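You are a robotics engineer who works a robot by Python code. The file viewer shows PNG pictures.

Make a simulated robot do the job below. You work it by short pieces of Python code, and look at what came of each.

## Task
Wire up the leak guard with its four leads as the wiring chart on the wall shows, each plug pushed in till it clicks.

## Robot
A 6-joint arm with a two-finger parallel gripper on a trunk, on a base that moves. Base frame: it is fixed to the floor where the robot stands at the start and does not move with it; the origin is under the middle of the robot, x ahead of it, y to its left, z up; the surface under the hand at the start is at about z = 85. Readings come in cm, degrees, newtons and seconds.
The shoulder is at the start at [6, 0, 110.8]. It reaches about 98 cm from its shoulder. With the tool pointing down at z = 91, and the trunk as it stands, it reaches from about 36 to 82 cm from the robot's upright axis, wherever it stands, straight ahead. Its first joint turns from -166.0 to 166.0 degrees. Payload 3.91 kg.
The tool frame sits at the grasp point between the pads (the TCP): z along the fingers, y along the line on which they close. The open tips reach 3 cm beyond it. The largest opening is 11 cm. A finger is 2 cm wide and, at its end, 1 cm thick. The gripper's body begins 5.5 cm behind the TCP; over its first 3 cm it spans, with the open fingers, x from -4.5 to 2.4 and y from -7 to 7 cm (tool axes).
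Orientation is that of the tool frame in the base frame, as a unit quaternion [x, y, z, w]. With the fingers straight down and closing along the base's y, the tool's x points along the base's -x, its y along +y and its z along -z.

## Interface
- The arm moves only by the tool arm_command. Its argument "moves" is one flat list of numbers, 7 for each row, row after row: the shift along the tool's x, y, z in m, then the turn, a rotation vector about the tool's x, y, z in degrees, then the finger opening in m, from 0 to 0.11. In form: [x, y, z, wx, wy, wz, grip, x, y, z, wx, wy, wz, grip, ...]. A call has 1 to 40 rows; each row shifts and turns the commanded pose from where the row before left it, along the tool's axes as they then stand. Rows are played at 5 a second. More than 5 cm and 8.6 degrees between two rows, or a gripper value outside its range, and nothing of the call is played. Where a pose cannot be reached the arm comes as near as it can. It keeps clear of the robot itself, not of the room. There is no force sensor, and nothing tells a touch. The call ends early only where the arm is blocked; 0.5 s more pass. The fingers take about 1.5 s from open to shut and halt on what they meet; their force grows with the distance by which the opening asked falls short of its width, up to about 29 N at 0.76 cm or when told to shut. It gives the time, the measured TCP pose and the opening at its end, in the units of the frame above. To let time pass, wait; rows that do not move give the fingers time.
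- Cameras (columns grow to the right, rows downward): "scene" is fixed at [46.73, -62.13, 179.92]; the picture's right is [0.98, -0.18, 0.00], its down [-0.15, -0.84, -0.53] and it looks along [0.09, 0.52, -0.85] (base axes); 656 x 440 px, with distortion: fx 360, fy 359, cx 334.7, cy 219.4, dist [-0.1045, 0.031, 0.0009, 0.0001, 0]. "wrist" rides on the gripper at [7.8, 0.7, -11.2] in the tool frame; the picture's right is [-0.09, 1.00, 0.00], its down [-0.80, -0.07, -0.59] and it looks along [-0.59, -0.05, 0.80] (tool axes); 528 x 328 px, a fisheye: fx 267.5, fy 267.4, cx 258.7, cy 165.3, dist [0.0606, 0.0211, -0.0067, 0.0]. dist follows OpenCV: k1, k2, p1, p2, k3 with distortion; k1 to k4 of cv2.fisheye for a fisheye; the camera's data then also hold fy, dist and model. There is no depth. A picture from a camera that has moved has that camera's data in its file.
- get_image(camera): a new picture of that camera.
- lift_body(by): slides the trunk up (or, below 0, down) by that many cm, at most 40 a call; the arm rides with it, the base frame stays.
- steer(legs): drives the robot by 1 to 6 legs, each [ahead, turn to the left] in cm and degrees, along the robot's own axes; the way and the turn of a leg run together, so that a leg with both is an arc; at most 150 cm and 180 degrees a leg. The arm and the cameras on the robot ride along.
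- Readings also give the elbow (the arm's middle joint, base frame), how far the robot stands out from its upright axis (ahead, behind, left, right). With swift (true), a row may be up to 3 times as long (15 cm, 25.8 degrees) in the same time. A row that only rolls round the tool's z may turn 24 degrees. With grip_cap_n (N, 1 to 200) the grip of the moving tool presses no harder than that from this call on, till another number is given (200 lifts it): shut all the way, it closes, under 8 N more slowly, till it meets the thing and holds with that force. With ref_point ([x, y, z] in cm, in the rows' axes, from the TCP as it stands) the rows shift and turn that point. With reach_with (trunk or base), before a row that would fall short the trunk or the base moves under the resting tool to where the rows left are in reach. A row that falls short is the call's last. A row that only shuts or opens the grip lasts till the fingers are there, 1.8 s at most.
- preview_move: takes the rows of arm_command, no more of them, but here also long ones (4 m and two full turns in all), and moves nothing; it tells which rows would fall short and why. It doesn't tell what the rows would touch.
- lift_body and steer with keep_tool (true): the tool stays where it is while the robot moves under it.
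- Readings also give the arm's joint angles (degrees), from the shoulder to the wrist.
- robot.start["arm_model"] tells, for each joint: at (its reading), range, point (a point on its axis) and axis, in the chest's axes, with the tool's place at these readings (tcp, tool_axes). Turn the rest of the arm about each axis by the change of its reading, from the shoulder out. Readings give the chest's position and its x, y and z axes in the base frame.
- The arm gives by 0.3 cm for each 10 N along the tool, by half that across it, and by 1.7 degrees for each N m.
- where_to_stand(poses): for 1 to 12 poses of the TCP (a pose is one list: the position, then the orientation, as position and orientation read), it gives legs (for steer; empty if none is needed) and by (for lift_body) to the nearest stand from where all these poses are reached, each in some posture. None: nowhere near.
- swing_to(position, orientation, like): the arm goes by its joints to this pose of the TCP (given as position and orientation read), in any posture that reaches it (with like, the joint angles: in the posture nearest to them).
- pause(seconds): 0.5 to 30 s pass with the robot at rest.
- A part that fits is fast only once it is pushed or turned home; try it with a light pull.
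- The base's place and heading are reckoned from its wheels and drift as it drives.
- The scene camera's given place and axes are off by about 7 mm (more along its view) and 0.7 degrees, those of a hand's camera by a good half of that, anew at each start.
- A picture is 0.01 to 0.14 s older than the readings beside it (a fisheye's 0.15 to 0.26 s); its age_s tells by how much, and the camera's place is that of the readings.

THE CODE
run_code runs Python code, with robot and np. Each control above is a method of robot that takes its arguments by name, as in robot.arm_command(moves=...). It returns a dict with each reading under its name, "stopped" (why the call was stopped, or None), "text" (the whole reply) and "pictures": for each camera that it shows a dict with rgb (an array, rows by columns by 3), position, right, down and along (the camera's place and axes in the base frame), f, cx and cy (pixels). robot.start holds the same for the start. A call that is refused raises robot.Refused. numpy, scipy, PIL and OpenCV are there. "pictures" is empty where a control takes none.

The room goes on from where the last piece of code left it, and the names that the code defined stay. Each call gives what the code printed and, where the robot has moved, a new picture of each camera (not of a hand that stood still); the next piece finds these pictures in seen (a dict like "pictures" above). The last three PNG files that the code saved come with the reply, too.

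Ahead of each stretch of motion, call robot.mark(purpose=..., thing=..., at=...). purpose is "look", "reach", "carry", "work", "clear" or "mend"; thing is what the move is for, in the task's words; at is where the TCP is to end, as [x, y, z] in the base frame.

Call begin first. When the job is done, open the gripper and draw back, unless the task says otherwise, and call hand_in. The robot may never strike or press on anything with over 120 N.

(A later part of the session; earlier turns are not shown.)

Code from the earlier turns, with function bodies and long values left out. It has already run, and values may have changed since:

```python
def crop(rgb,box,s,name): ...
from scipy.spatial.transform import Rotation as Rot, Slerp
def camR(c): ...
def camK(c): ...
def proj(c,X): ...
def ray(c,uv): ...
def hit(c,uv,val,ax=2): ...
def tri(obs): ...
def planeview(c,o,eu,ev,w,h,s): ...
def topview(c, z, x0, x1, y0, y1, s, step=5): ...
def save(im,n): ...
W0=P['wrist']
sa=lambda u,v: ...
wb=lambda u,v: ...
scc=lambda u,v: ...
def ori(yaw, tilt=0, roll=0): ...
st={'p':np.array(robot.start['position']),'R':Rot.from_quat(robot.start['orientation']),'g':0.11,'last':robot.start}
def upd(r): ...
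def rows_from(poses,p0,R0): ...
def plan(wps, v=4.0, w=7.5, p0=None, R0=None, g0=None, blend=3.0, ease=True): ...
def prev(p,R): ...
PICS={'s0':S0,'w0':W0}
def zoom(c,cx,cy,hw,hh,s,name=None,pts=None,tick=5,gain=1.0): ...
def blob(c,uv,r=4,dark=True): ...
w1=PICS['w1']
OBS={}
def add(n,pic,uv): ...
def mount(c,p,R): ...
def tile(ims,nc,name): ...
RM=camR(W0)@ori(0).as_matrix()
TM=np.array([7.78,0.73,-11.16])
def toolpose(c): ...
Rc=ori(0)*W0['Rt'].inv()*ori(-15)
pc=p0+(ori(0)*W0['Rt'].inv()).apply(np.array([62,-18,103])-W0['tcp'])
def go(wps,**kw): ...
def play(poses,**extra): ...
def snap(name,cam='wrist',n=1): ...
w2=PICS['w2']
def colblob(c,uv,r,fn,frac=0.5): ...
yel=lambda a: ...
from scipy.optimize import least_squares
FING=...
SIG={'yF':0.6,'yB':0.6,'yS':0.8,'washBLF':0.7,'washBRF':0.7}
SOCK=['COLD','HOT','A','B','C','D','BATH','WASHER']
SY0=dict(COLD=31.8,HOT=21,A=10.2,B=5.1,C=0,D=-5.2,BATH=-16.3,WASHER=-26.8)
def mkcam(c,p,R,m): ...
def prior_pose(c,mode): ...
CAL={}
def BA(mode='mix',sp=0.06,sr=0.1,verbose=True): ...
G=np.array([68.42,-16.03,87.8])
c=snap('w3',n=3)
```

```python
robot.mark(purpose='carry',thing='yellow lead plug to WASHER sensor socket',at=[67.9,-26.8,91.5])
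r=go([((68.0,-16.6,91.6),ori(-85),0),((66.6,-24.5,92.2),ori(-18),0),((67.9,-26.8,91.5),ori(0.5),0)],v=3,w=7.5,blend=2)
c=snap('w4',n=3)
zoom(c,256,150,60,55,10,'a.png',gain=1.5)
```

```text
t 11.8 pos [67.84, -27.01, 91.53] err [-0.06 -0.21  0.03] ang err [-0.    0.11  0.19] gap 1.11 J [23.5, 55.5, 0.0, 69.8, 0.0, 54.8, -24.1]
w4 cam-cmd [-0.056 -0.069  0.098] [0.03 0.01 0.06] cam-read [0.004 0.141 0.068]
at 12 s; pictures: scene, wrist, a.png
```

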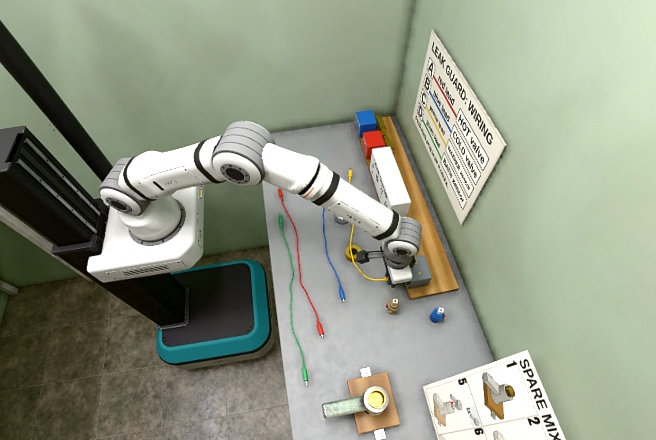

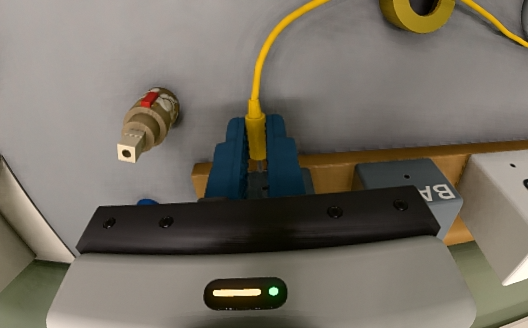

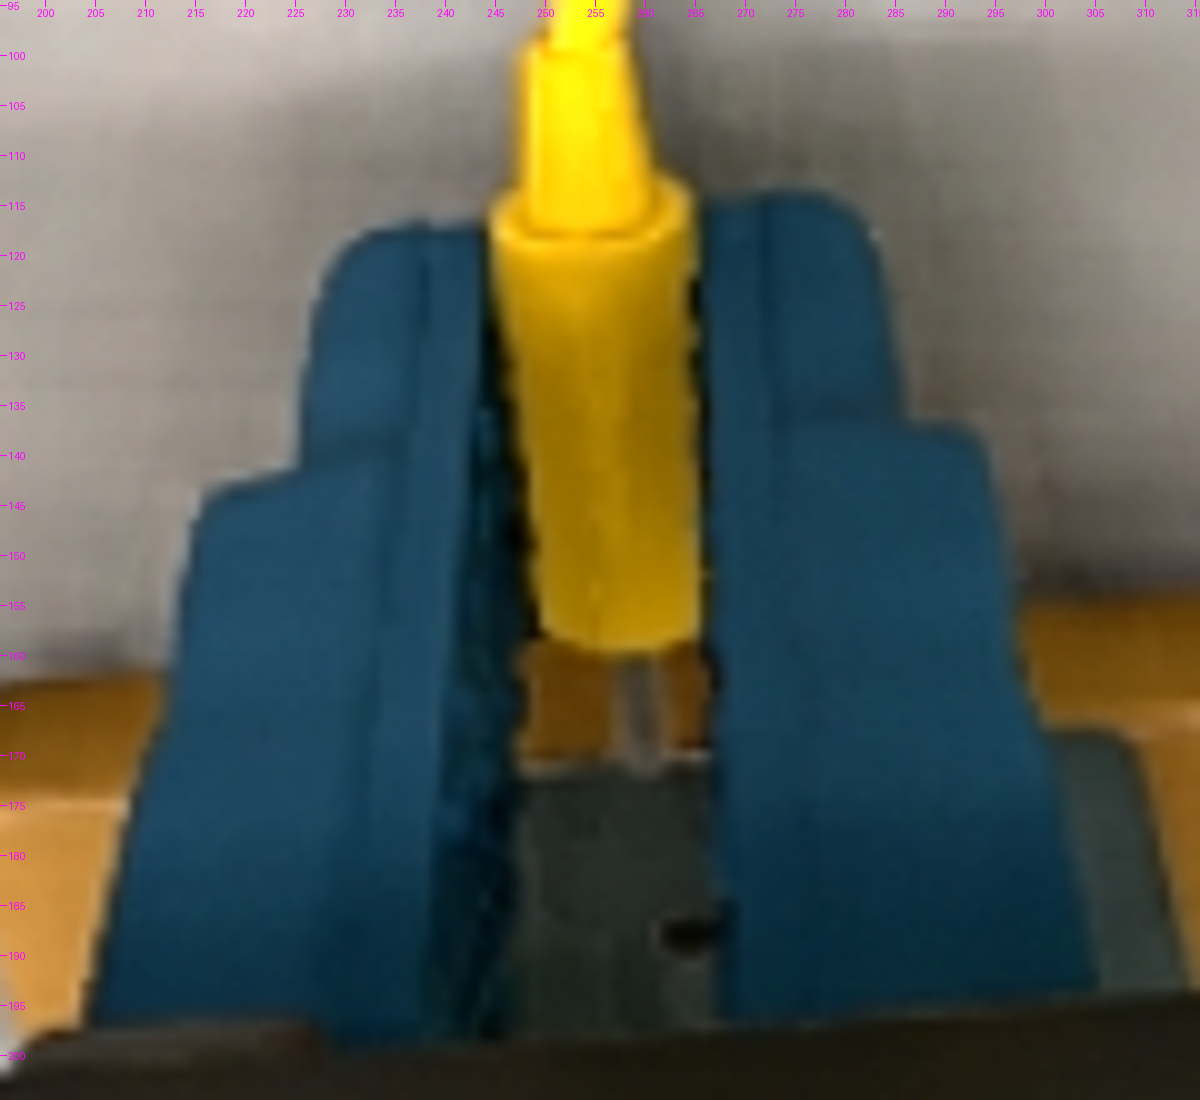

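```python
w3=PICS['w3'];w4=PICS['w4']
add('BATH','w4',blob(w4,(407,176),6)); add('D','w4',blob(w4,(519,167),6)); print(OBS['BATH'],OBS['D'])
tile([zoom(w4,262,182,14,14,24,gain=3),zoom(w4,407,176,14,14,24,gain=2,pts=OBS['BATH']['w4']),zoom(w4,513,167,14,14,24,pts=OBS['D']['w4']),zoom(w3,428,180,14,14,24,gain=2)],2,'a.png')
zoom(w3,130,152,40,40,12,'b.png',gain=1.5)
crop(seen['scene']['rgb'],(310,130,450,330),6,'c.png')
```

```text
{'w1': array([303.354, 150.809]), 'w0': array([333.284, 185.471]), 'w4': array([406.534, 176.313])} {'w1': array([394.239, 123.037]), 'w4': array([512.377, 165.162])}
at 12 s; pictures: a.png, b.png, c.png
```

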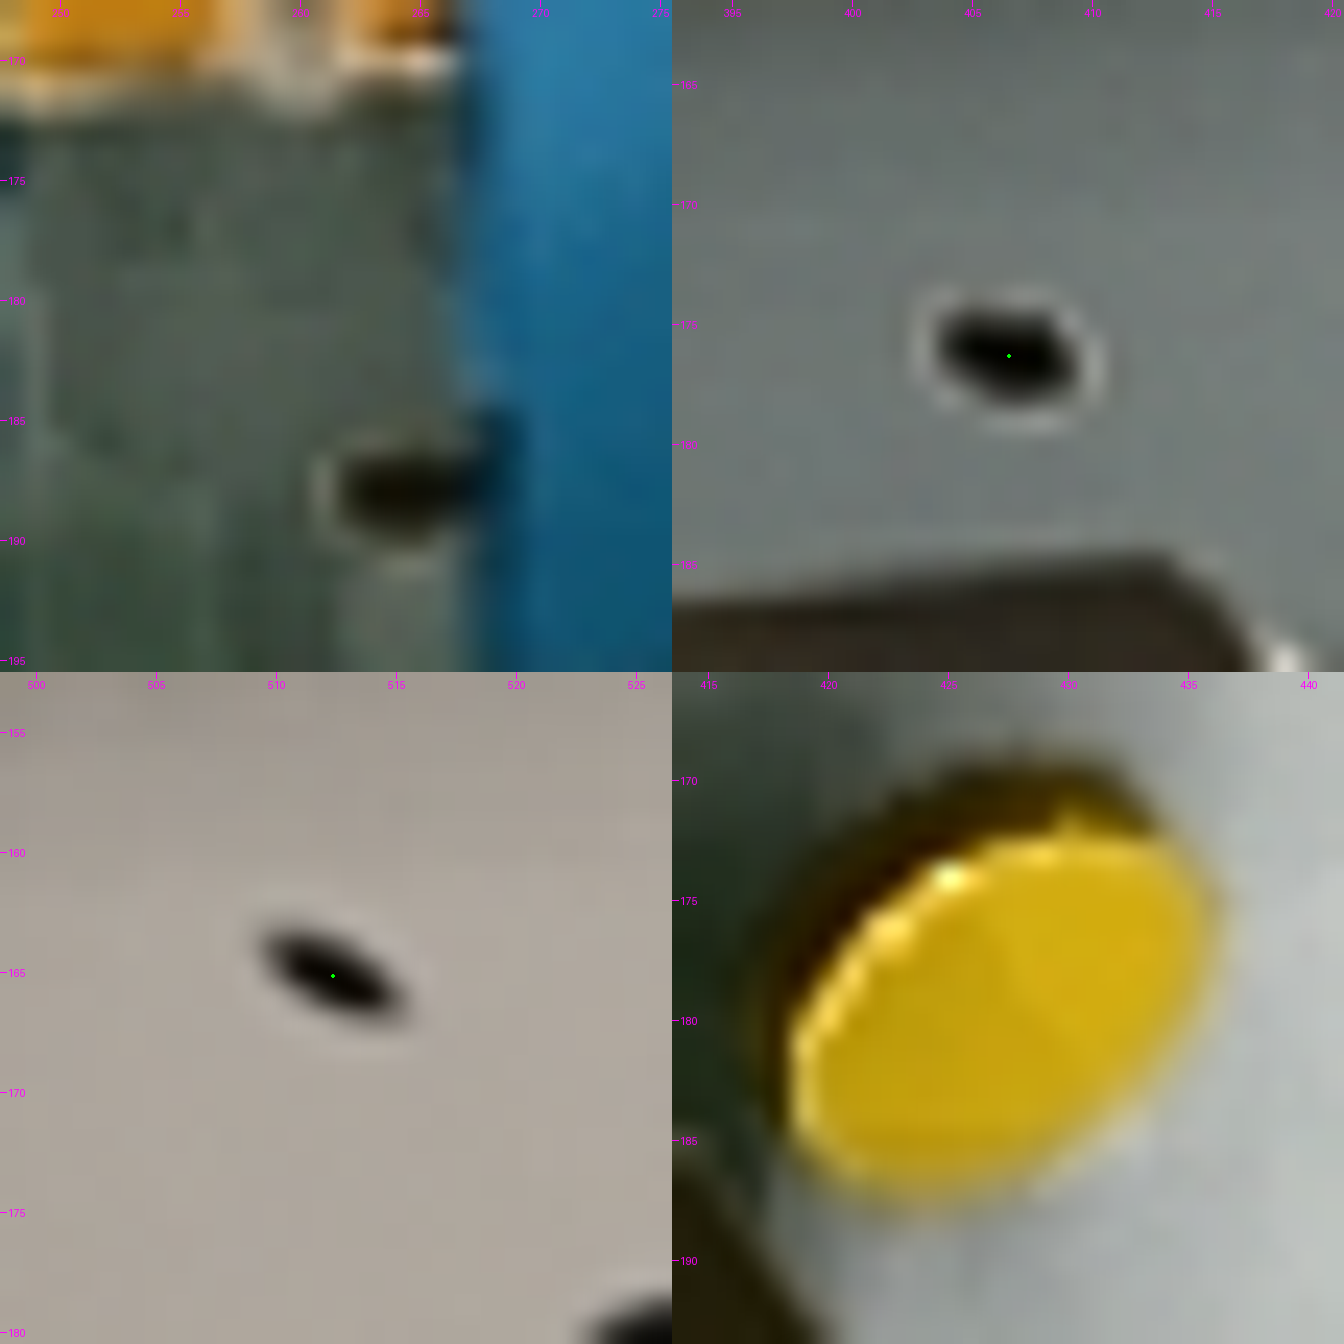

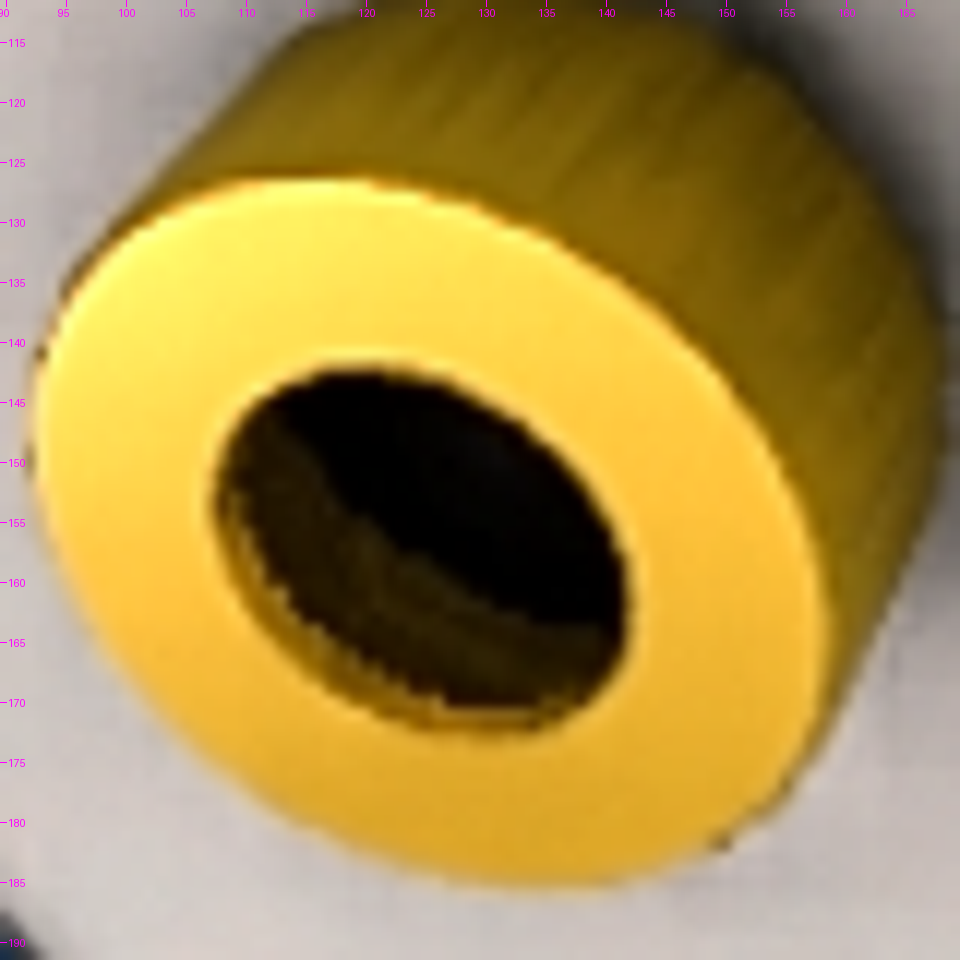

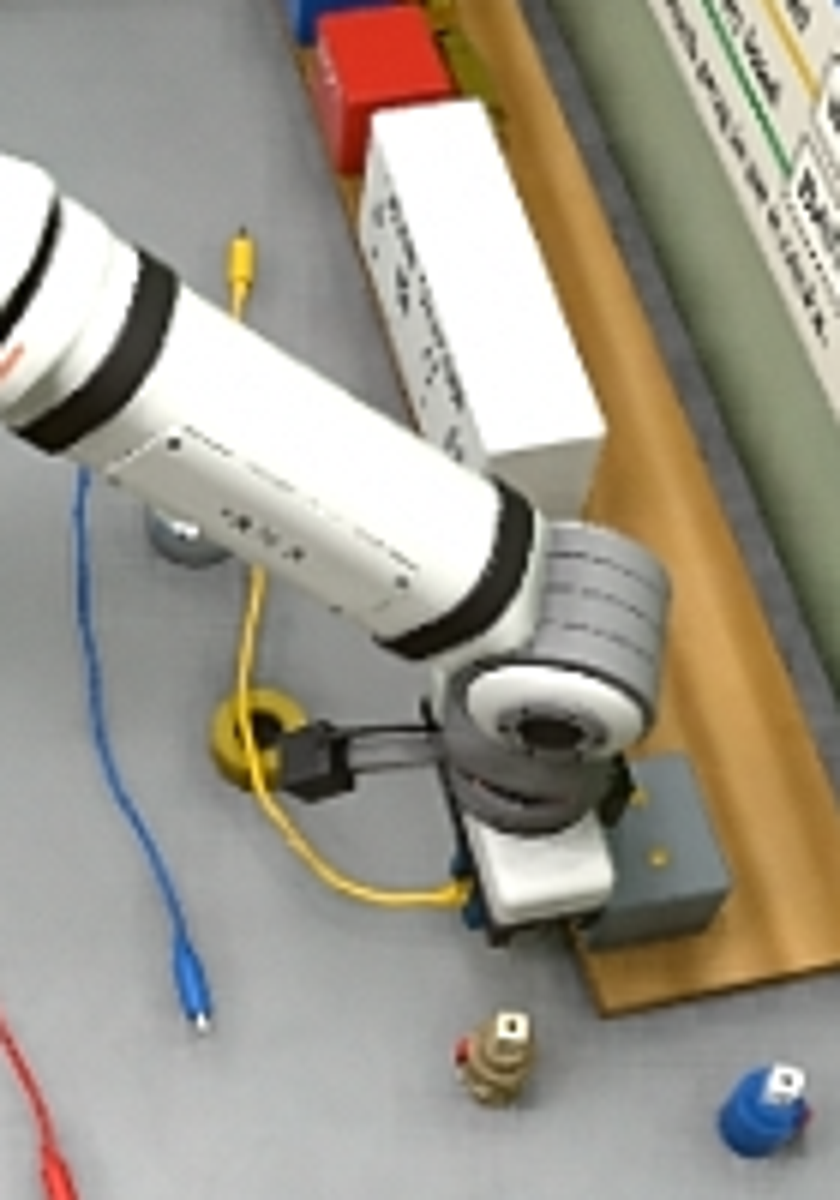

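```python
add('WASHER','w4',(264.4,188.0)); add('scr1','w3',(427.3,179.8)); add('nut','w3',(124.6,157.3))
add('yF','w2',(257.3,125.9));add('yB','w2',(254.8,91.5))
add('yF','w3',(257.8,154.4));add('yB','w3',(254.5,115.4))
import inspect
SIGO={('yF','w3'):(4,0.6),('yB','w3'):(4,0.6),('scr1','w3'):(.8,.8),('scr1','w2'):(.6,.6),('scr2','w2'):(.6,.6),('scr1','w1'):(.6,.6),('scr2','w1'):(.6,.6),('nut','w3'):(.6,.6),('nut','w2'):(.5,.5)}
FING+=[(1.15,-1,1,(244.3,116.6)),(1.15,1,1,(265.0,114.6))]
def prior_pose(c,mode):
    if mode=='cam': return toolpose(c)
    if mode=='cmd': return c['cp'],c['cR']
    if mode=='read': return c['tcp'],c['Rt']
    p,R=toolpose(c)
    return 0.2*c['cp']+0.6*c['tcp']+0.2*p, Rot.concatenate([c['Rt'],R,c['cR']]).mean()
def BA(mode='mix',sp=0.06,sr=0.1,verbose=True):
    pics=sorted({k for n in OBS for k in OBS[n]}); names=[n for n in OBS if n not in SOCK and len(OBS[n])>1]
    pp={k:prior_pose(PICS[k],mode) for k in pics}
    X0=[tri([(PICS[k],v) for k,v in OBS[n].items()])[0] for n in names]
    x0=np.r_[np.zeros(6),np.zeros(6*len(pics)),72.0,0,88.8,[SY0[s] for s in SOCK],np.zeros(16),np.ravel(X0)]
    NS={k:[n for n in names+SOCK if k in OBS.get(n,{})] for k in pics}
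    def unpack(x):
        m=x[:6]; d=x[6:6+6*len(pics)].reshape(-1,6); o=6+6*len(pics); s=x[o:o+27]
        pts={n:x[o+27+3*i:o+30+3*i] for i,n in enumerate(names)}
        for i,n in enumerate(SOCK): pts[n]=np.array([s[0]+s[1]*s[3+i]+s[11+i],s[3+i],s[2]+s[19+i]])
        poses={k:(pp[k][0]+d[i,:3],Rot.from_rotvec(d[i,3:],degrees=True)*pp[k][1]) for i,k in enumerate(pics)}
        cams={k:mkcam(PICS[k],*poses[k],m) for k in pics}
        return m,d,s,pts,cams,poses
    def res(x,show=False):
        m,d,s,pts,cams,_=unpack(x); r=[m[:3]/0.25,m[3:]/0.3,(d[:,:3]/sp).ravel(),(d[:,3:]/sr).ravel(),s[11:27]/0.02]
        for k in pics:
            ns=NS[k]
            if not ns: continue
            e=proj(cams[k],np.array([pts[n] for n in ns]))-np.array([OBS[n][k] for n in ns]); r.append((e/np.array([SIGO.get((n,k),(SIG.get(n,0.3),)*2) for n in ns])).ravel())
            if show: print(k,' '.join('%s(%.1f,%.1f)'%(n,*q) for n,q in zip(ns,e)))
        ct=mkcam(W0,np.zeros(3),Rot.identity(),m)
        e=proj(ct,np.array([[sx*0.97,sy*g/2,3] for g,sy,sx,uv in FING]))-np.array([f[3] for f in FING]); r.append((e/0.8).ravel())
        if show: print('fing',np.round(e,1).tolist())
        return np.concatenate(r)
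    o=least_squares(res,x0,loss='soft_l1',f_scale=2); m,d,s,pts,cams,poses=unpack(o.x)
    cov=np.linalg.pinv(o.jac.T@o.jac); sd=np.sqrt(np.diag(cov))
    print(mode,'cost',round(o.cost,1),'mount',m,'sd',sd[:6]); k0=6+6*len(pics); print(' sock line',s[:3],'sd',sd[k0:k0+3])
    if verbose:
        res(o.x,True)
        for n in pts: print(' ',n,pts[n],end=';')
        print(); print({k:np.round(d[i],2).tolist() for i,k in enumerate(pics)})
    CAL.update(m=m,pts=pts,cams=cams,poses=poses,s=s,ct=mkcam(W0,np.zeros(3),Rot.identity(),m))
def rep():
    p,R=CAL['poses']['w3']; P_=CAL['pts']
    f=R.inv().apply(P_['yF']-p); b=R.inv().apply(P_['yB']-p); p,R=CAL['poses']['w4']; h=R.inv().apply(P_['WASHER']-p)
    print('  in tool: F',f,'B',b,'hole',h)
for mode in ['cam','cmd','read']: BA(mode,verbose=False); rep()
BA('mix'); rep()
for uv,x in [((260,172),-3.05),((257.8,154.4),-1.72),((254.5,115.4),1.0)]: print(hit(CAL['ct'],np.array(uv),2.65))
```

```text
cam cost 12.6 mount [ 0.098  0.09  -0.181 -0.005 -0.091  0.02 ] sd [0.056 0.041 0.079 0.136 0.118 0.19 ]
 sock line [71.838 -0.015 88.876] sd [0.114 0.005 0.123]
  in tool: F [-1.568  0.238  2.591] B [1.15  0.256 2.651] hole [-4.456  0.157  2.698]
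cmd cost 11.7 mount [ 0.103  0.076 -0.174  0.024 -0.06  -0.153] sd [0.054 0.041 0.077 0.134 0.118 0.191]
 sock line [72.018 -0.01  88.831] sd [0.114 0.005 0.123]
  in tool: F [-1.548  0.169  2.568] B [1.168 0.178 2.62 ] hole [-4.423  0.124  2.658]
read cost 9.5 mount [ 0.075  0.118 -0.161 -0.027  0.064 -0.165] sd [0.055 0.041 0.078 0.135 0.118 0.191]
 sock line [71.972 -0.011 88.796] sd [0.113 0.005 0.123]
  in tool: F [-1.588  0.188  2.625] B [1.122 0.213 2.696] hole [-4.474  0.13   2.732]
mix cost 8.2 mount [ 0.085  0.101 -0.171 -0.021 -0.003 -0.117] sd [0.055 0.04  0.078 0.134 0.117 0.189]
 sock line [71.956 -0.011 88.823] sd [0.112 0.004 0.121]
w0 nut(-0.1,-0.0) yF(0.2,0.1) yB(0.0,-0.3) washBLF(-0.1,0.2) washBRF(-0.0,0.2) COLD(0.0,0.2) HOT(-0.0,-0.1) A(0.1,0.1) BATH(-0.1,0.1) WASHER(-0.0,-0.2)
w1 scr1(-0.0,-0.2) scr2(0.0,-0.3) nut(-0.0,0.1) yF(-0.2,-0.1) yB(0.2,0.0) yS(0.2,-0.3) washBLF(0.0,-0.1) washBRF(0.0,-0.1) A(-0.1,-0.0) B(-0.0,-0.0) C(-0.0,-0.0) D(-0.1,0.0) BATH(0.0,0.0) WASHER(0.1,0.1)
w2 scr1(0.1,-0.1) scr2(0.1,0.1) nut(-0.1,-0.2) yF(-0.0,-0.3) yB(-0.1,0.3) yS(0.1,0.1)
w3 scr1(-0.0,0.1) nut(-0.1,0.1) yF(4.1,0.2) yB(3.8,-0.1)
w4 D(0.1,0.0) BATH(-0.0,-0.1) WASHER(-0.0,-0.0)
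fing [[-0.6, -0.5], [-0.1, 0.3], [0.2, 0.5], [-0.4, -0.4], [0.7, -0.0], [-0.6, 0.2], [0.9, -0.1], [-0.4, 0.3]]
  scr1 [ 75.059 -14.709  92.155];  scr2 [ 75.09  -17.688  92.149];  nut [ 60.088 -16.192  86.666];  yF [ 68.44  -17.654  85.336];  yB [ 68.444 -14.939  85.272];  yS [ 68.382 -13.907  85.404];  washBLF [ 72.442 -23.37   86.648];  washBRF [ 72.145 -29.926  86.913];  COLD [71.594 31.332 88.821];  HOT [71.718 20.858 88.824];  A [71.843  9.839 88.823];  B [71.901  4.836 88.823];  C [71.959 -0.187 88.823];  D [72.015 -5.198 88.819];  BATH [ 72.143 -16.217  88.824];  WASHER [ 72.262 -26.751  88.824];
{'w0': [-0.0, -0.02, 0.01, 0.02, -0.01, -0.05], 'w1': [0.01, 0.01, -0.04, -0.04, 0.01, 0.05], 'w2': [0.02, 0.04, -0.0, 0.01, -0.01, -0.01], 'w3': [0.01, -0.05, 0.04, -0.0, -0.0, -0.0], 'w4': [-0.05, 0.01, -0.0, 0.02, 0.01, 0.02]}
  in tool: F [-1.58   0.199  2.612] B [1.135 0.218 2.675] hole [-4.459  0.135  2.707]
[-2.98  -0.043  2.65 ]
[-1.565 -0.059  2.65 ]
[ 1.159 -0.     2.65 ]
at 12 s; pictures: none, as the robot has not moved
```

```python
def nudge(dt,n=3,g=0.0,hold=0,**kw):
    p0=st['cp'].copy(); R=st['cR']; d=np.array(dt,float)
    return play([(p0+d*(i+1)/n,R,g) for i in range(n)]+[(p0+d,R,g)]*hold,**kw)
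robot.mark(purpose='work',thing='yellow lead plug into WASHER sensor socket',at=[70.9,-26.6,91.45])
r=nudge([1.2,0.18,-0.07],3)
c=snap('w5',n=3)
print(blob(c,proj(mkcam(c,*prior_pose(c,'mix'),CAL['m']),CAL['pts']['BATH']),6),proj(mkcam(c,*prior_pose(c,'mix'),CAL['m']),np.array([CAL['pts'][k] for k in ['BATH','WASHER','D']])))
zoom(c,259,165,20,20,24,'a.png',gain=3)
```

```text
t 13.1 pos [69.11, -26.71, 91.49] err [ 0.01 -0.09  0.06] ang err [-0.12  0.11  0.07] gap 1.11 J [22.9, 57.1, 0.0, 66.6, 0.0, 56.4, -23.4]
w5 cam-cmd [-0.142 -0.017 -0.051] [-0.06  0.09 -0.03] cam-read [-0.152  0.073 -0.111]
[407.524 165.811] [[408.379 163.154]
 [259.416 174.7  ]
 [517.567 153.627]]
at 13 s; pictures: scene, wrist, a.png
```

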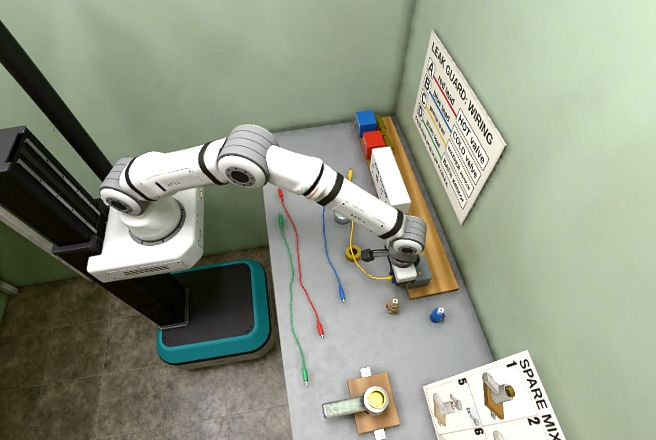

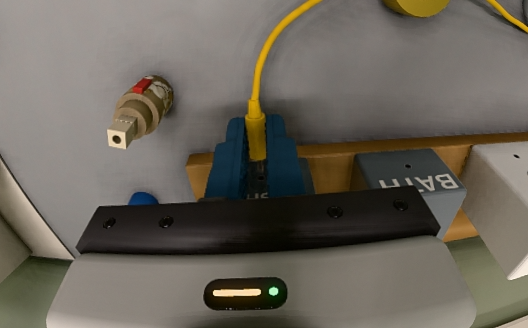

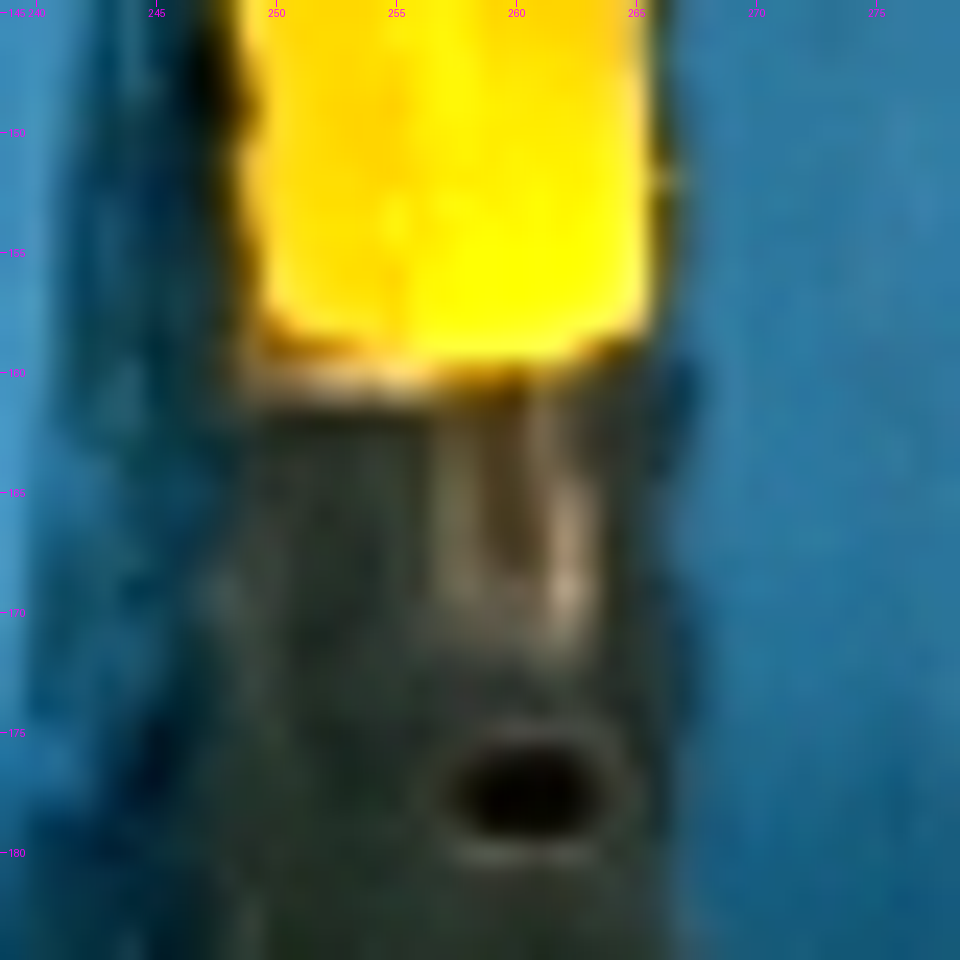

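```python
w5=PICS['w5']
add('WASHER','w5',blob(w5,(260.5,177.5),5)); add('BATH','w5',blob(w5,(407.5,165.8),6)); add('D','w5',blob(w5,(517,156),6))
add('cart','w5',blob(w5,(117,139),7)); add('cart','w4',blob(w4,(127,153),7)); add('cart','w0',blob(W0,(258,181),2))
print(OBS['cart'],OBS['WASHER'],OBS['D'])
SIGO[('cart','w0')]=(.5,.5)
BA('mix',sp=0.09,sr=0.1)
for k in ['w4','w5']:
    p,R=CAL['poses'][k]; print(k,p,PICS[k]['cp'],PICS[k]['tcp'],toolpose(PICS[k])[0],'hole',R.inv().apply(CAL['pts']['WASHER']-p))
rep()
tile([zoom(w5,117,139,16,16,16,pts=OBS['cart']['w5']),zoom(w4,127,153,16,16,16,pts=OBS['cart']['w4']),zoom(W0,258,181,16,16,16,pts=OBS['cart']['w0'])],3,'a.png')
```

```text
{'w5': array([116.147, 138.919]), 'w4': array([125.929, 153.207]), 'w0': array([257.872, 181.   ])} {'w1': array([220.208, 176.093]), 'w0': array([290.512, 189.41 ]), 'w4': array([264.4, 188. ]), 'w5': array([260.503, 177.647])} {'w1': array([394.239, 123.037]), 'w4': array([512.377, 165.162]), 'w5': array([516.045, 155.924])}
mix cost 10.7 mount [ 0.105  0.09  -0.169  0.041 -0.049 -0.11 ] sd [0.057 0.043 0.079 0.147 0.128 0.192]
 sock line [72.011 -0.012 88.802] sd [0.118 0.005 0.125]
w0 nut(-0.1,0.0) yF(0.3,0.1) yB(0.0,-0.3) washBLF(-0.0,0.1) washBRF(-0.0,0.1) cart(-0.1,0.3) COLD(0.0,0.2) HOT(-0.0,-0.2) A(0.1,0.1) BATH(-0.1,0.0) WASHER(-0.0,-0.2)
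w1 scr1(-0.0,-0.2) scr2(0.0,-0.3) nut(-0.0,0.0) yF(-0.3,-0.1) yB(0.2,0.0) yS(0.2,-0.2) washBLF(0.0,-0.1) washBRF(0.0,-0.1) A(-0.0,-0.0) B(-0.0,-0.0) C(-0.0,-0.0) D(-0.1,0.0) BATH(0.0,0.0) WASHER(0.2,0.1)
w2 scr1(0.1,-0.0) scr2(0.1,0.1) nut(-0.0,-0.2) yF(-0.0,-0.3) yB(-0.1,0.3) yS(0.1,0.1)
w3 scr1(-0.0,0.1) nut(-0.1,0.1) yF(4.1,0.2) yB(3.8,-0.2)
w4 cart(-0.0,-0.0) D(0.0,0.0) BATH(-0.1,-0.1) WASHER(0.1,0.0)
w5 cart(0.0,-0.0) D(0.1,0.0) BATH(0.1,0.0) WASHER(-0.1,-0.1)
fing [[-0.6, -0.5], [-0.1, 0.3], [0.2, 0.5], [-0.5, -0.4], [0.7, -0.0], [-0.6, 0.2], [0.9, -0.1], [-0.4, 0.3]]
  scr1 [ 75.069 -14.682  92.192];  scr2 [ 75.105 -17.658  92.183];  nut [ 60.125 -16.176  86.705];  yF [ 68.466 -17.63   85.389];  yB [ 68.469 -14.92   85.324];  yS [ 68.406 -13.886  85.455];  washBLF [ 72.501 -23.345  86.643];  washBRF [ 72.215 -29.907  86.897];  cart [ 67.156 -34.21   91.159];  COLD [71.632 31.432 88.8  ];  HOT [71.762 20.94  88.804];  A [71.893  9.892 88.802];  B [71.953  4.88  88.802];  C [72.014 -0.148 88.802];  D [72.072 -5.165 88.798];  BATH [ 72.205 -16.193  88.802];  WASHER [ 72.331 -26.727  88.804];
{'w0': [0.01, -0.03, 0.01, -0.0, -0.0, -0.03], 'w1': [0.05, 0.03, -0.07, -0.03, 0.0, 0.05], 'w2': [0.05, 0.05, 0.01, 0.01, -0.01, -0.02], 'w3': [0.03, -0.05, 0.06, -0.0, -0.0, -0.0], 'w4': [0.01, 0.02, -0.02, -0.0, 0.0, 0.0], 'w5': [-0.21, -0.02, 0.01, 0.04, 0.0, -0.0]}
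w4 [ 67.863 -26.916  91.516] [ 67.9 -26.8  91.5] [ 67.84 -27.01  91.53] [ 67.844 -26.869  91.598] hole [-4.473  0.144  2.708]
w5 [ 68.868 -26.698  91.467] [ 69.1  -26.62  91.43] [ 69.11 -26.71  91.49] [ 68.958 -26.637  91.379] hole [-3.466 -0.059  2.659]
  in tool: F [-1.556  0.201  2.577] B [1.154 0.219 2.641] hole [-4.473  0.144  2.708]
at 13 s; pictures: a.png
```

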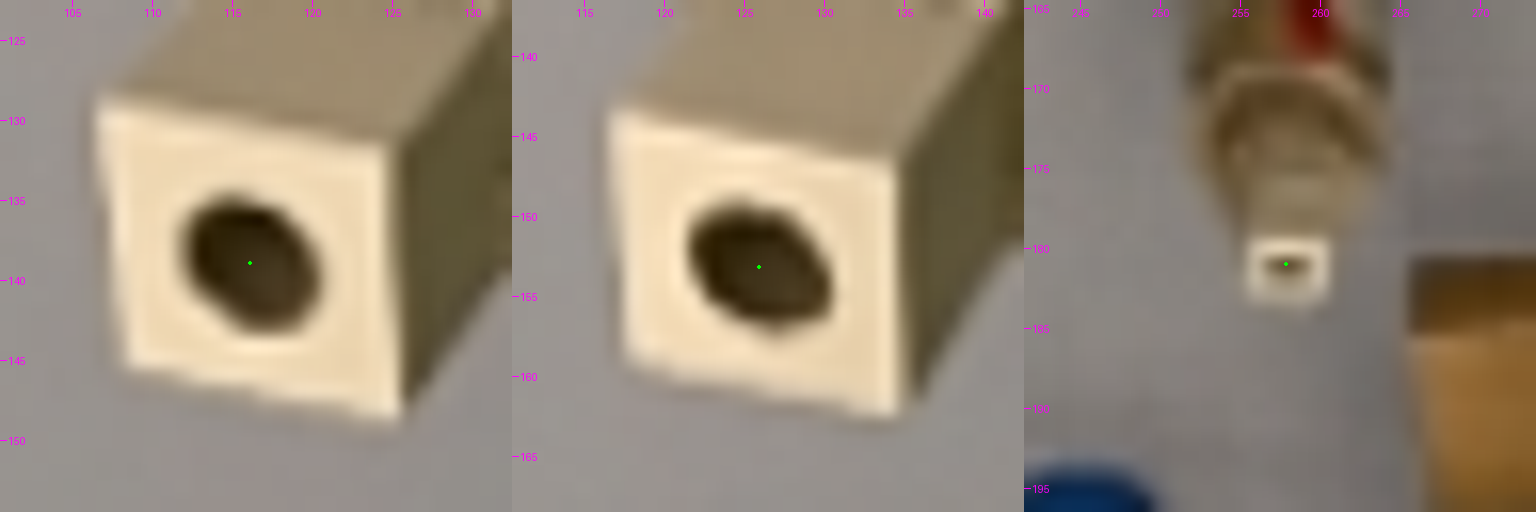

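```python
r=nudge([1.2,0.0,-0.03],4)
c=snap('w6',n=3)
def track(k,names,rad=6):
    c=PICS[k]; cam=mkcam(c,*prior_pose(c,'mix'),CAL['m']); out={}
    for n in names:
        uv=proj(cam,CAL['pts'][n]); out[n]=blob(c,uv,rad)
    return out
def pnp(k,obs,sp=0.12,sr=0.12):
    c=PICS[k]; p0,R0=prior_pose(c,'mix'); ns=list(obs); X=np.array([CAL['pts'][n] for n in ns]); U=np.array([obs[n] for n in ns])
    def f(x): return np.r_[x[:3]/sp,x[3:]/sr,((proj(mkcam(c,p0+x[:3],Rot.from_rotvec(x[3:],degrees=True)*R0,CAL['m']),X)-U)/0.25).ravel()]
    o=least_squares(f,np.zeros(6)); p=p0+o.x[:3]; R=Rot.from_rotvec(o.x[3:],degrees=True)*R0
    print(k,'pose',p,'minus cmd',p-c['cp'],'res',np.round(o.fun[6:]*.25,1),'sd',np.sqrt(np.diag(np.linalg.inv(o.jac.T@o.jac)))[:3]); return p,R
o=track('w6',['BATH','D','cart'],7); p,R=pnp('w6',o); print('hole',R.inv().apply(CAL['pts']['WASHER']-p))
tile([zoom(w5,257,140,25,45,12,gain=2.2),zoom(c,257,140,25,45,12,gain=2.2)],2,'a.png')
```

```text
t 14.1 pos [69.99, -26.6, 91.66] err [-0.31  0.02  0.26] ang err [-0.12  0.11 -0.16] gap 1.11 J [22.5, 58.5, 0.0, 63.5, -0.1, 58.0, -22.9]
w6 cam-cmd [-0.304 -0.068  0.227] [-0.1   0.1   0.02] cam-read [ 0.006 -0.088 -0.033]
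Traceback (most recent call last):
  File "code20", line 14, in <module>
    o=track('w6',['BATH','D','cart'],7); p,R=pnp('w6',o); print('hole',R.inv().apply(CAL['pts']['WASHER']-p))
  File "code20", line 7, in track
    uv=proj(cam,CAL['pts'][n]); out[n]=blob(c,uv,rad)
                                       ~~~~^^^^^^^^^^
  File "code7", line 20, in blob
    Y,X=np.mgrid[y0-R:y0+R+1,x0-R:x0+R+1]; p=g[Y,X]; dd=np.hypot(X-uv[0],Y-uv[1])
                                             ~^^^^^
IndexError: index 528 is out of bounds for axis 1 with size 528
at 14 s; pictures: scene, wrist
```

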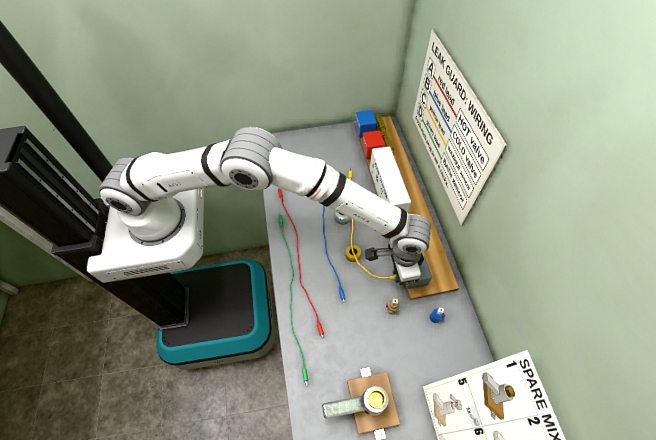

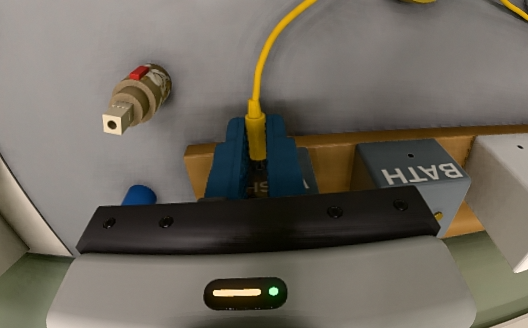

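```python
def blob(c,uv,r=4,dark=True):
    g=c['rgb'].astype(float).mean(2); uv=np.array(uv,float)
    for it in range(4):
        x0,y0=int(round(uv[0])),int(round(uv[1])); R=r+2
        Y,X=np.mgrid[y0-R:y0+R+1,x0-R:x0+R+1]; p=g[np.clip(Y,0,g.shape[0]-1),np.clip(X,0,g.shape[1]-1)]; dd=np.hypot(X-uv[0],Y-uv[1])
        bg=np.median(p[(dd>r-1)&(dd<r+1.5)]); w=(bg-p) if dark else (p-bg)
        w=np.clip(w-0.2*w[dd<=r].max(),0,None)*(dd<=r)
        uv=np.array([(w*X).sum(),(w*Y).sum()])/w.sum()
    return uv
c=PICS['w6']
o=track('w6',['BATH','D','cart'],7); p,R=pnp('w6',o); print('hole',R.inv().apply(CAL['pts']['WASHER']-p))
tile([zoom(w5,257,140,25,45,12,gain=2.2),zoom(c,257,140,25,45,12,gain=2.2),zoom(c,259,165,12,22,24,gain=4)],3,'a.png')
```

```text
w6 pose [ 69.736 -26.697  91.552] minus cmd [-0.564 -0.077  0.152] res [-0.   0.   0.  -0.  -0.  -0.1] sd [0.013 0.019 0.02 ]
hole [-2.599 -0.047  2.744]
at 14 s; pictures: a.png
```

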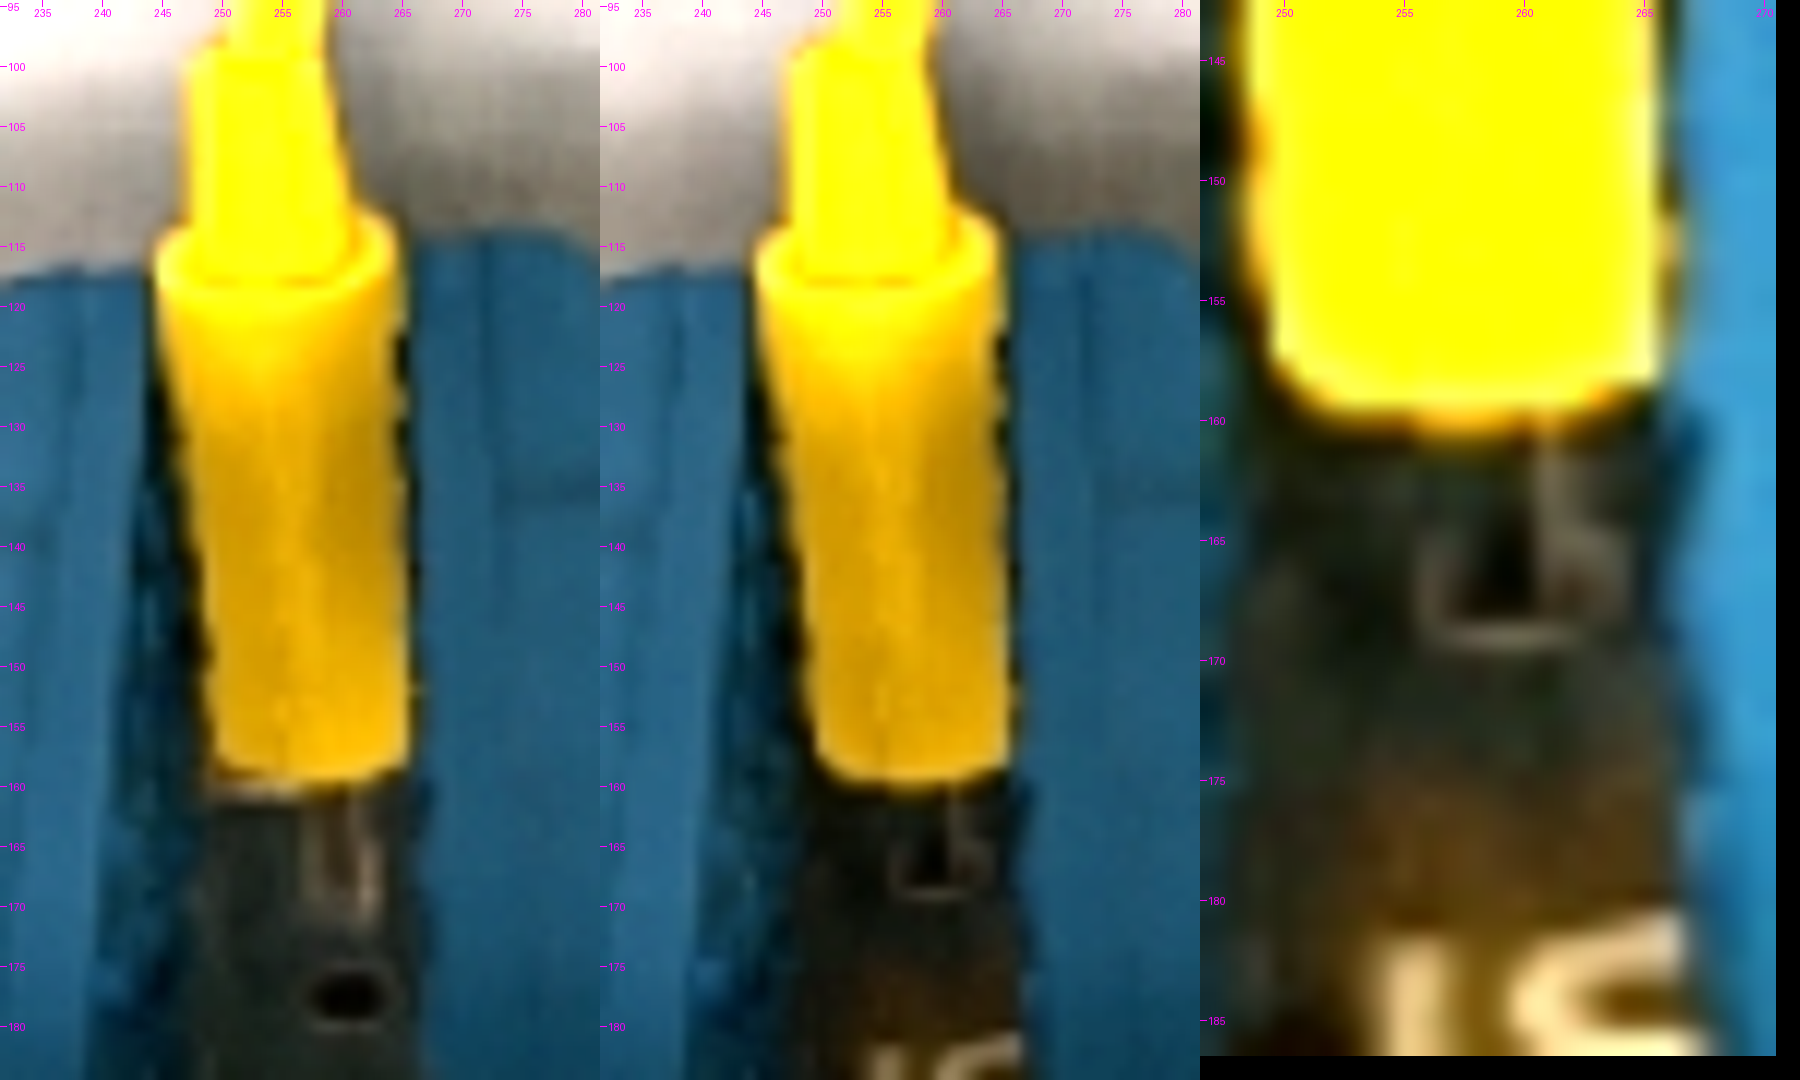

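```python
r=nudge([1.0,0.0,-0.08],4,hold=1)
c=snap('w7',n=3)
o=track('w7',['BATH','D','cart'],7); print(o); o.pop('D') if o['D'][0]>523 else None
p,R=pnp('w7',o); print('hole',R.inv().apply(CAL['pts']['WASHER']-p))
tile([zoom(PICS['w6'],257,140,25,45,12,gain=2.2),zoom(c,257,140,25,45,12,gain=2.2),zoom(c,259,165,12,22,24,gain=4)],3,'a.png')
```

```text
t 15.2 pos [70.71, -26.69, 91.39] err [-0.59 -0.07  0.07] ang err [ 0.11  0.57 -0.04] gap 1.11 J [22.3, 60.2, 0.0, 60.2, -0.2, 60.3, -22.7]
w7 cam-cmd [-0.449  0.018  0.126] [0.07 0.54 0.05] cam-read [0.141 0.088 0.056]
{'BATH': array([413.149, 143.767]), 'D': array([524.308, 137.034]), 'cart': array([105.78 , 108.397])}
w7 pose [ 70.674 -26.713  91.553] minus cmd [-0.626 -0.093  0.233] res [ 0.   0.  -0.1 -0. ] sd [0.013 0.019 0.02 ]
hole [-1.675 -0.031  2.738]
at 15 s; pictures: scene, wrist, a.png
```

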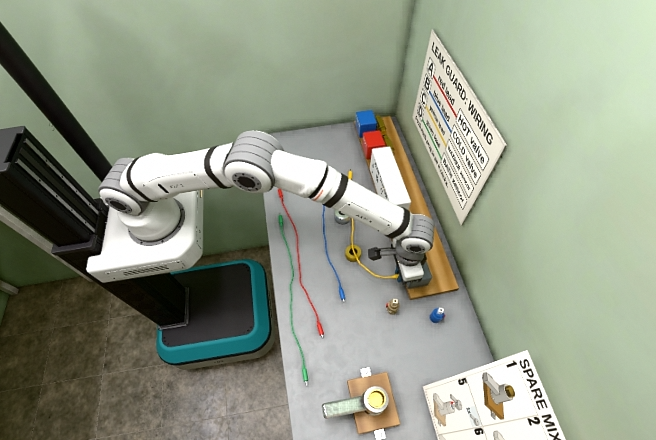

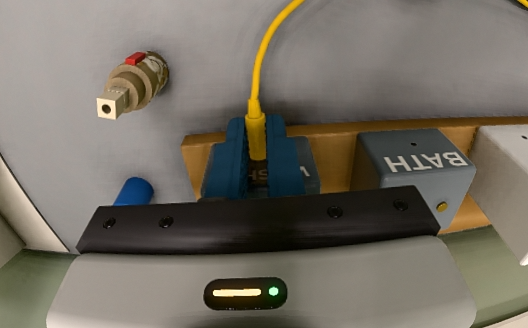

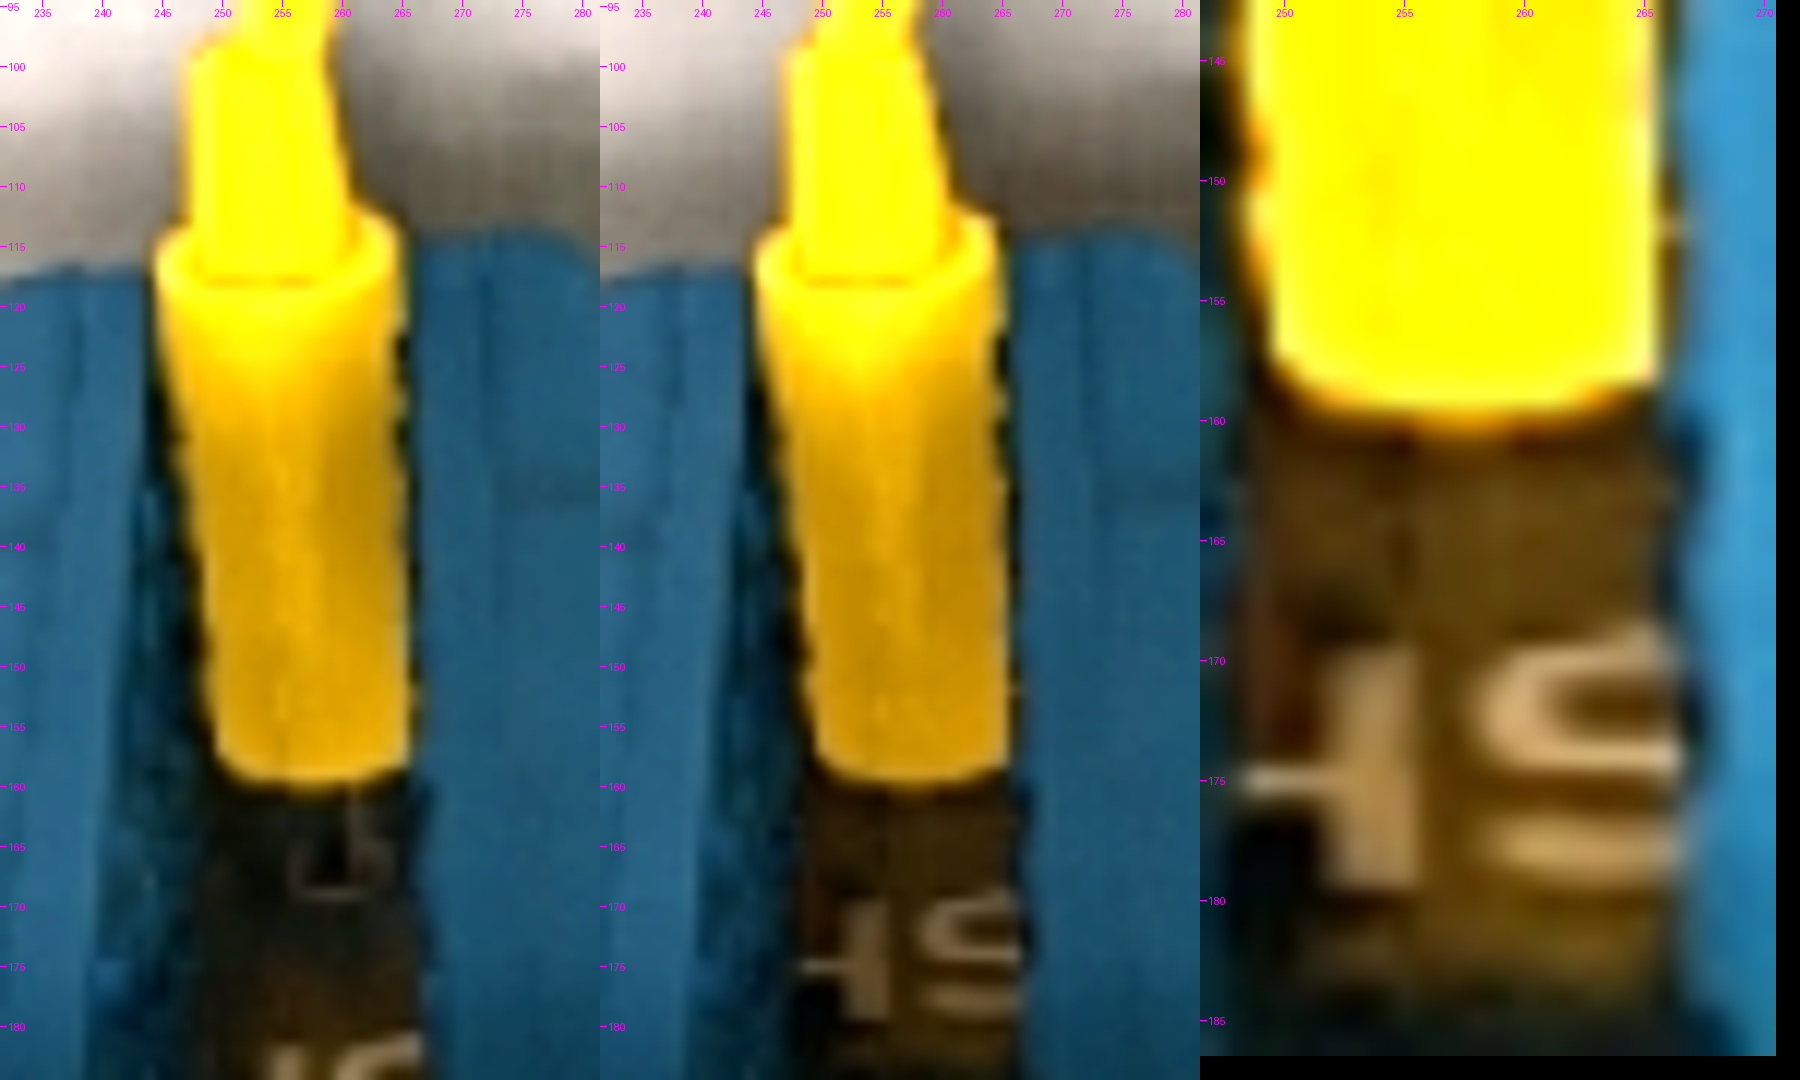

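```python
r=nudge([0.35,0.0,0.0],2,hold=1)
c=snap('w8',n=3)
o=track('w8',['BATH','cart'],7)
p,R=pnp('w8',o); print('hole',R.inv().apply(CAL['pts']['WASHER']-p))
tile([zoom(PICS['w7'],257,140,25,45,12,gain=2.2),zoom(c,257,140,25,45,12,gain=2.2),zoom(c,259,165,12,22,24,gain=4)],3,'a.png')
```

```text
t 15.9 pos [70.93, -26.69, 91.54] err [-0.72 -0.07  0.22] ang err [-0.    1.15 -0.04] gap 1.06 J [22.2, 60.7, 0.0, 59.3, -0.4, 61.3, -22.5]
w8 cam-cmd [-0.834  0.017  0.234] [0.16 1.08 0.06] cam-read [-0.114  0.087  0.014]
w8 pose [ 70.751 -26.715  91.567] minus cmd [-0.899 -0.095  0.247] res [ 0.  -0.  -0.1 -0. ] sd [0.013 0.019 0.021]
hole [-1.617 -0.028  2.742]
at 16 s; pictures: scene, wrist, a.png
```

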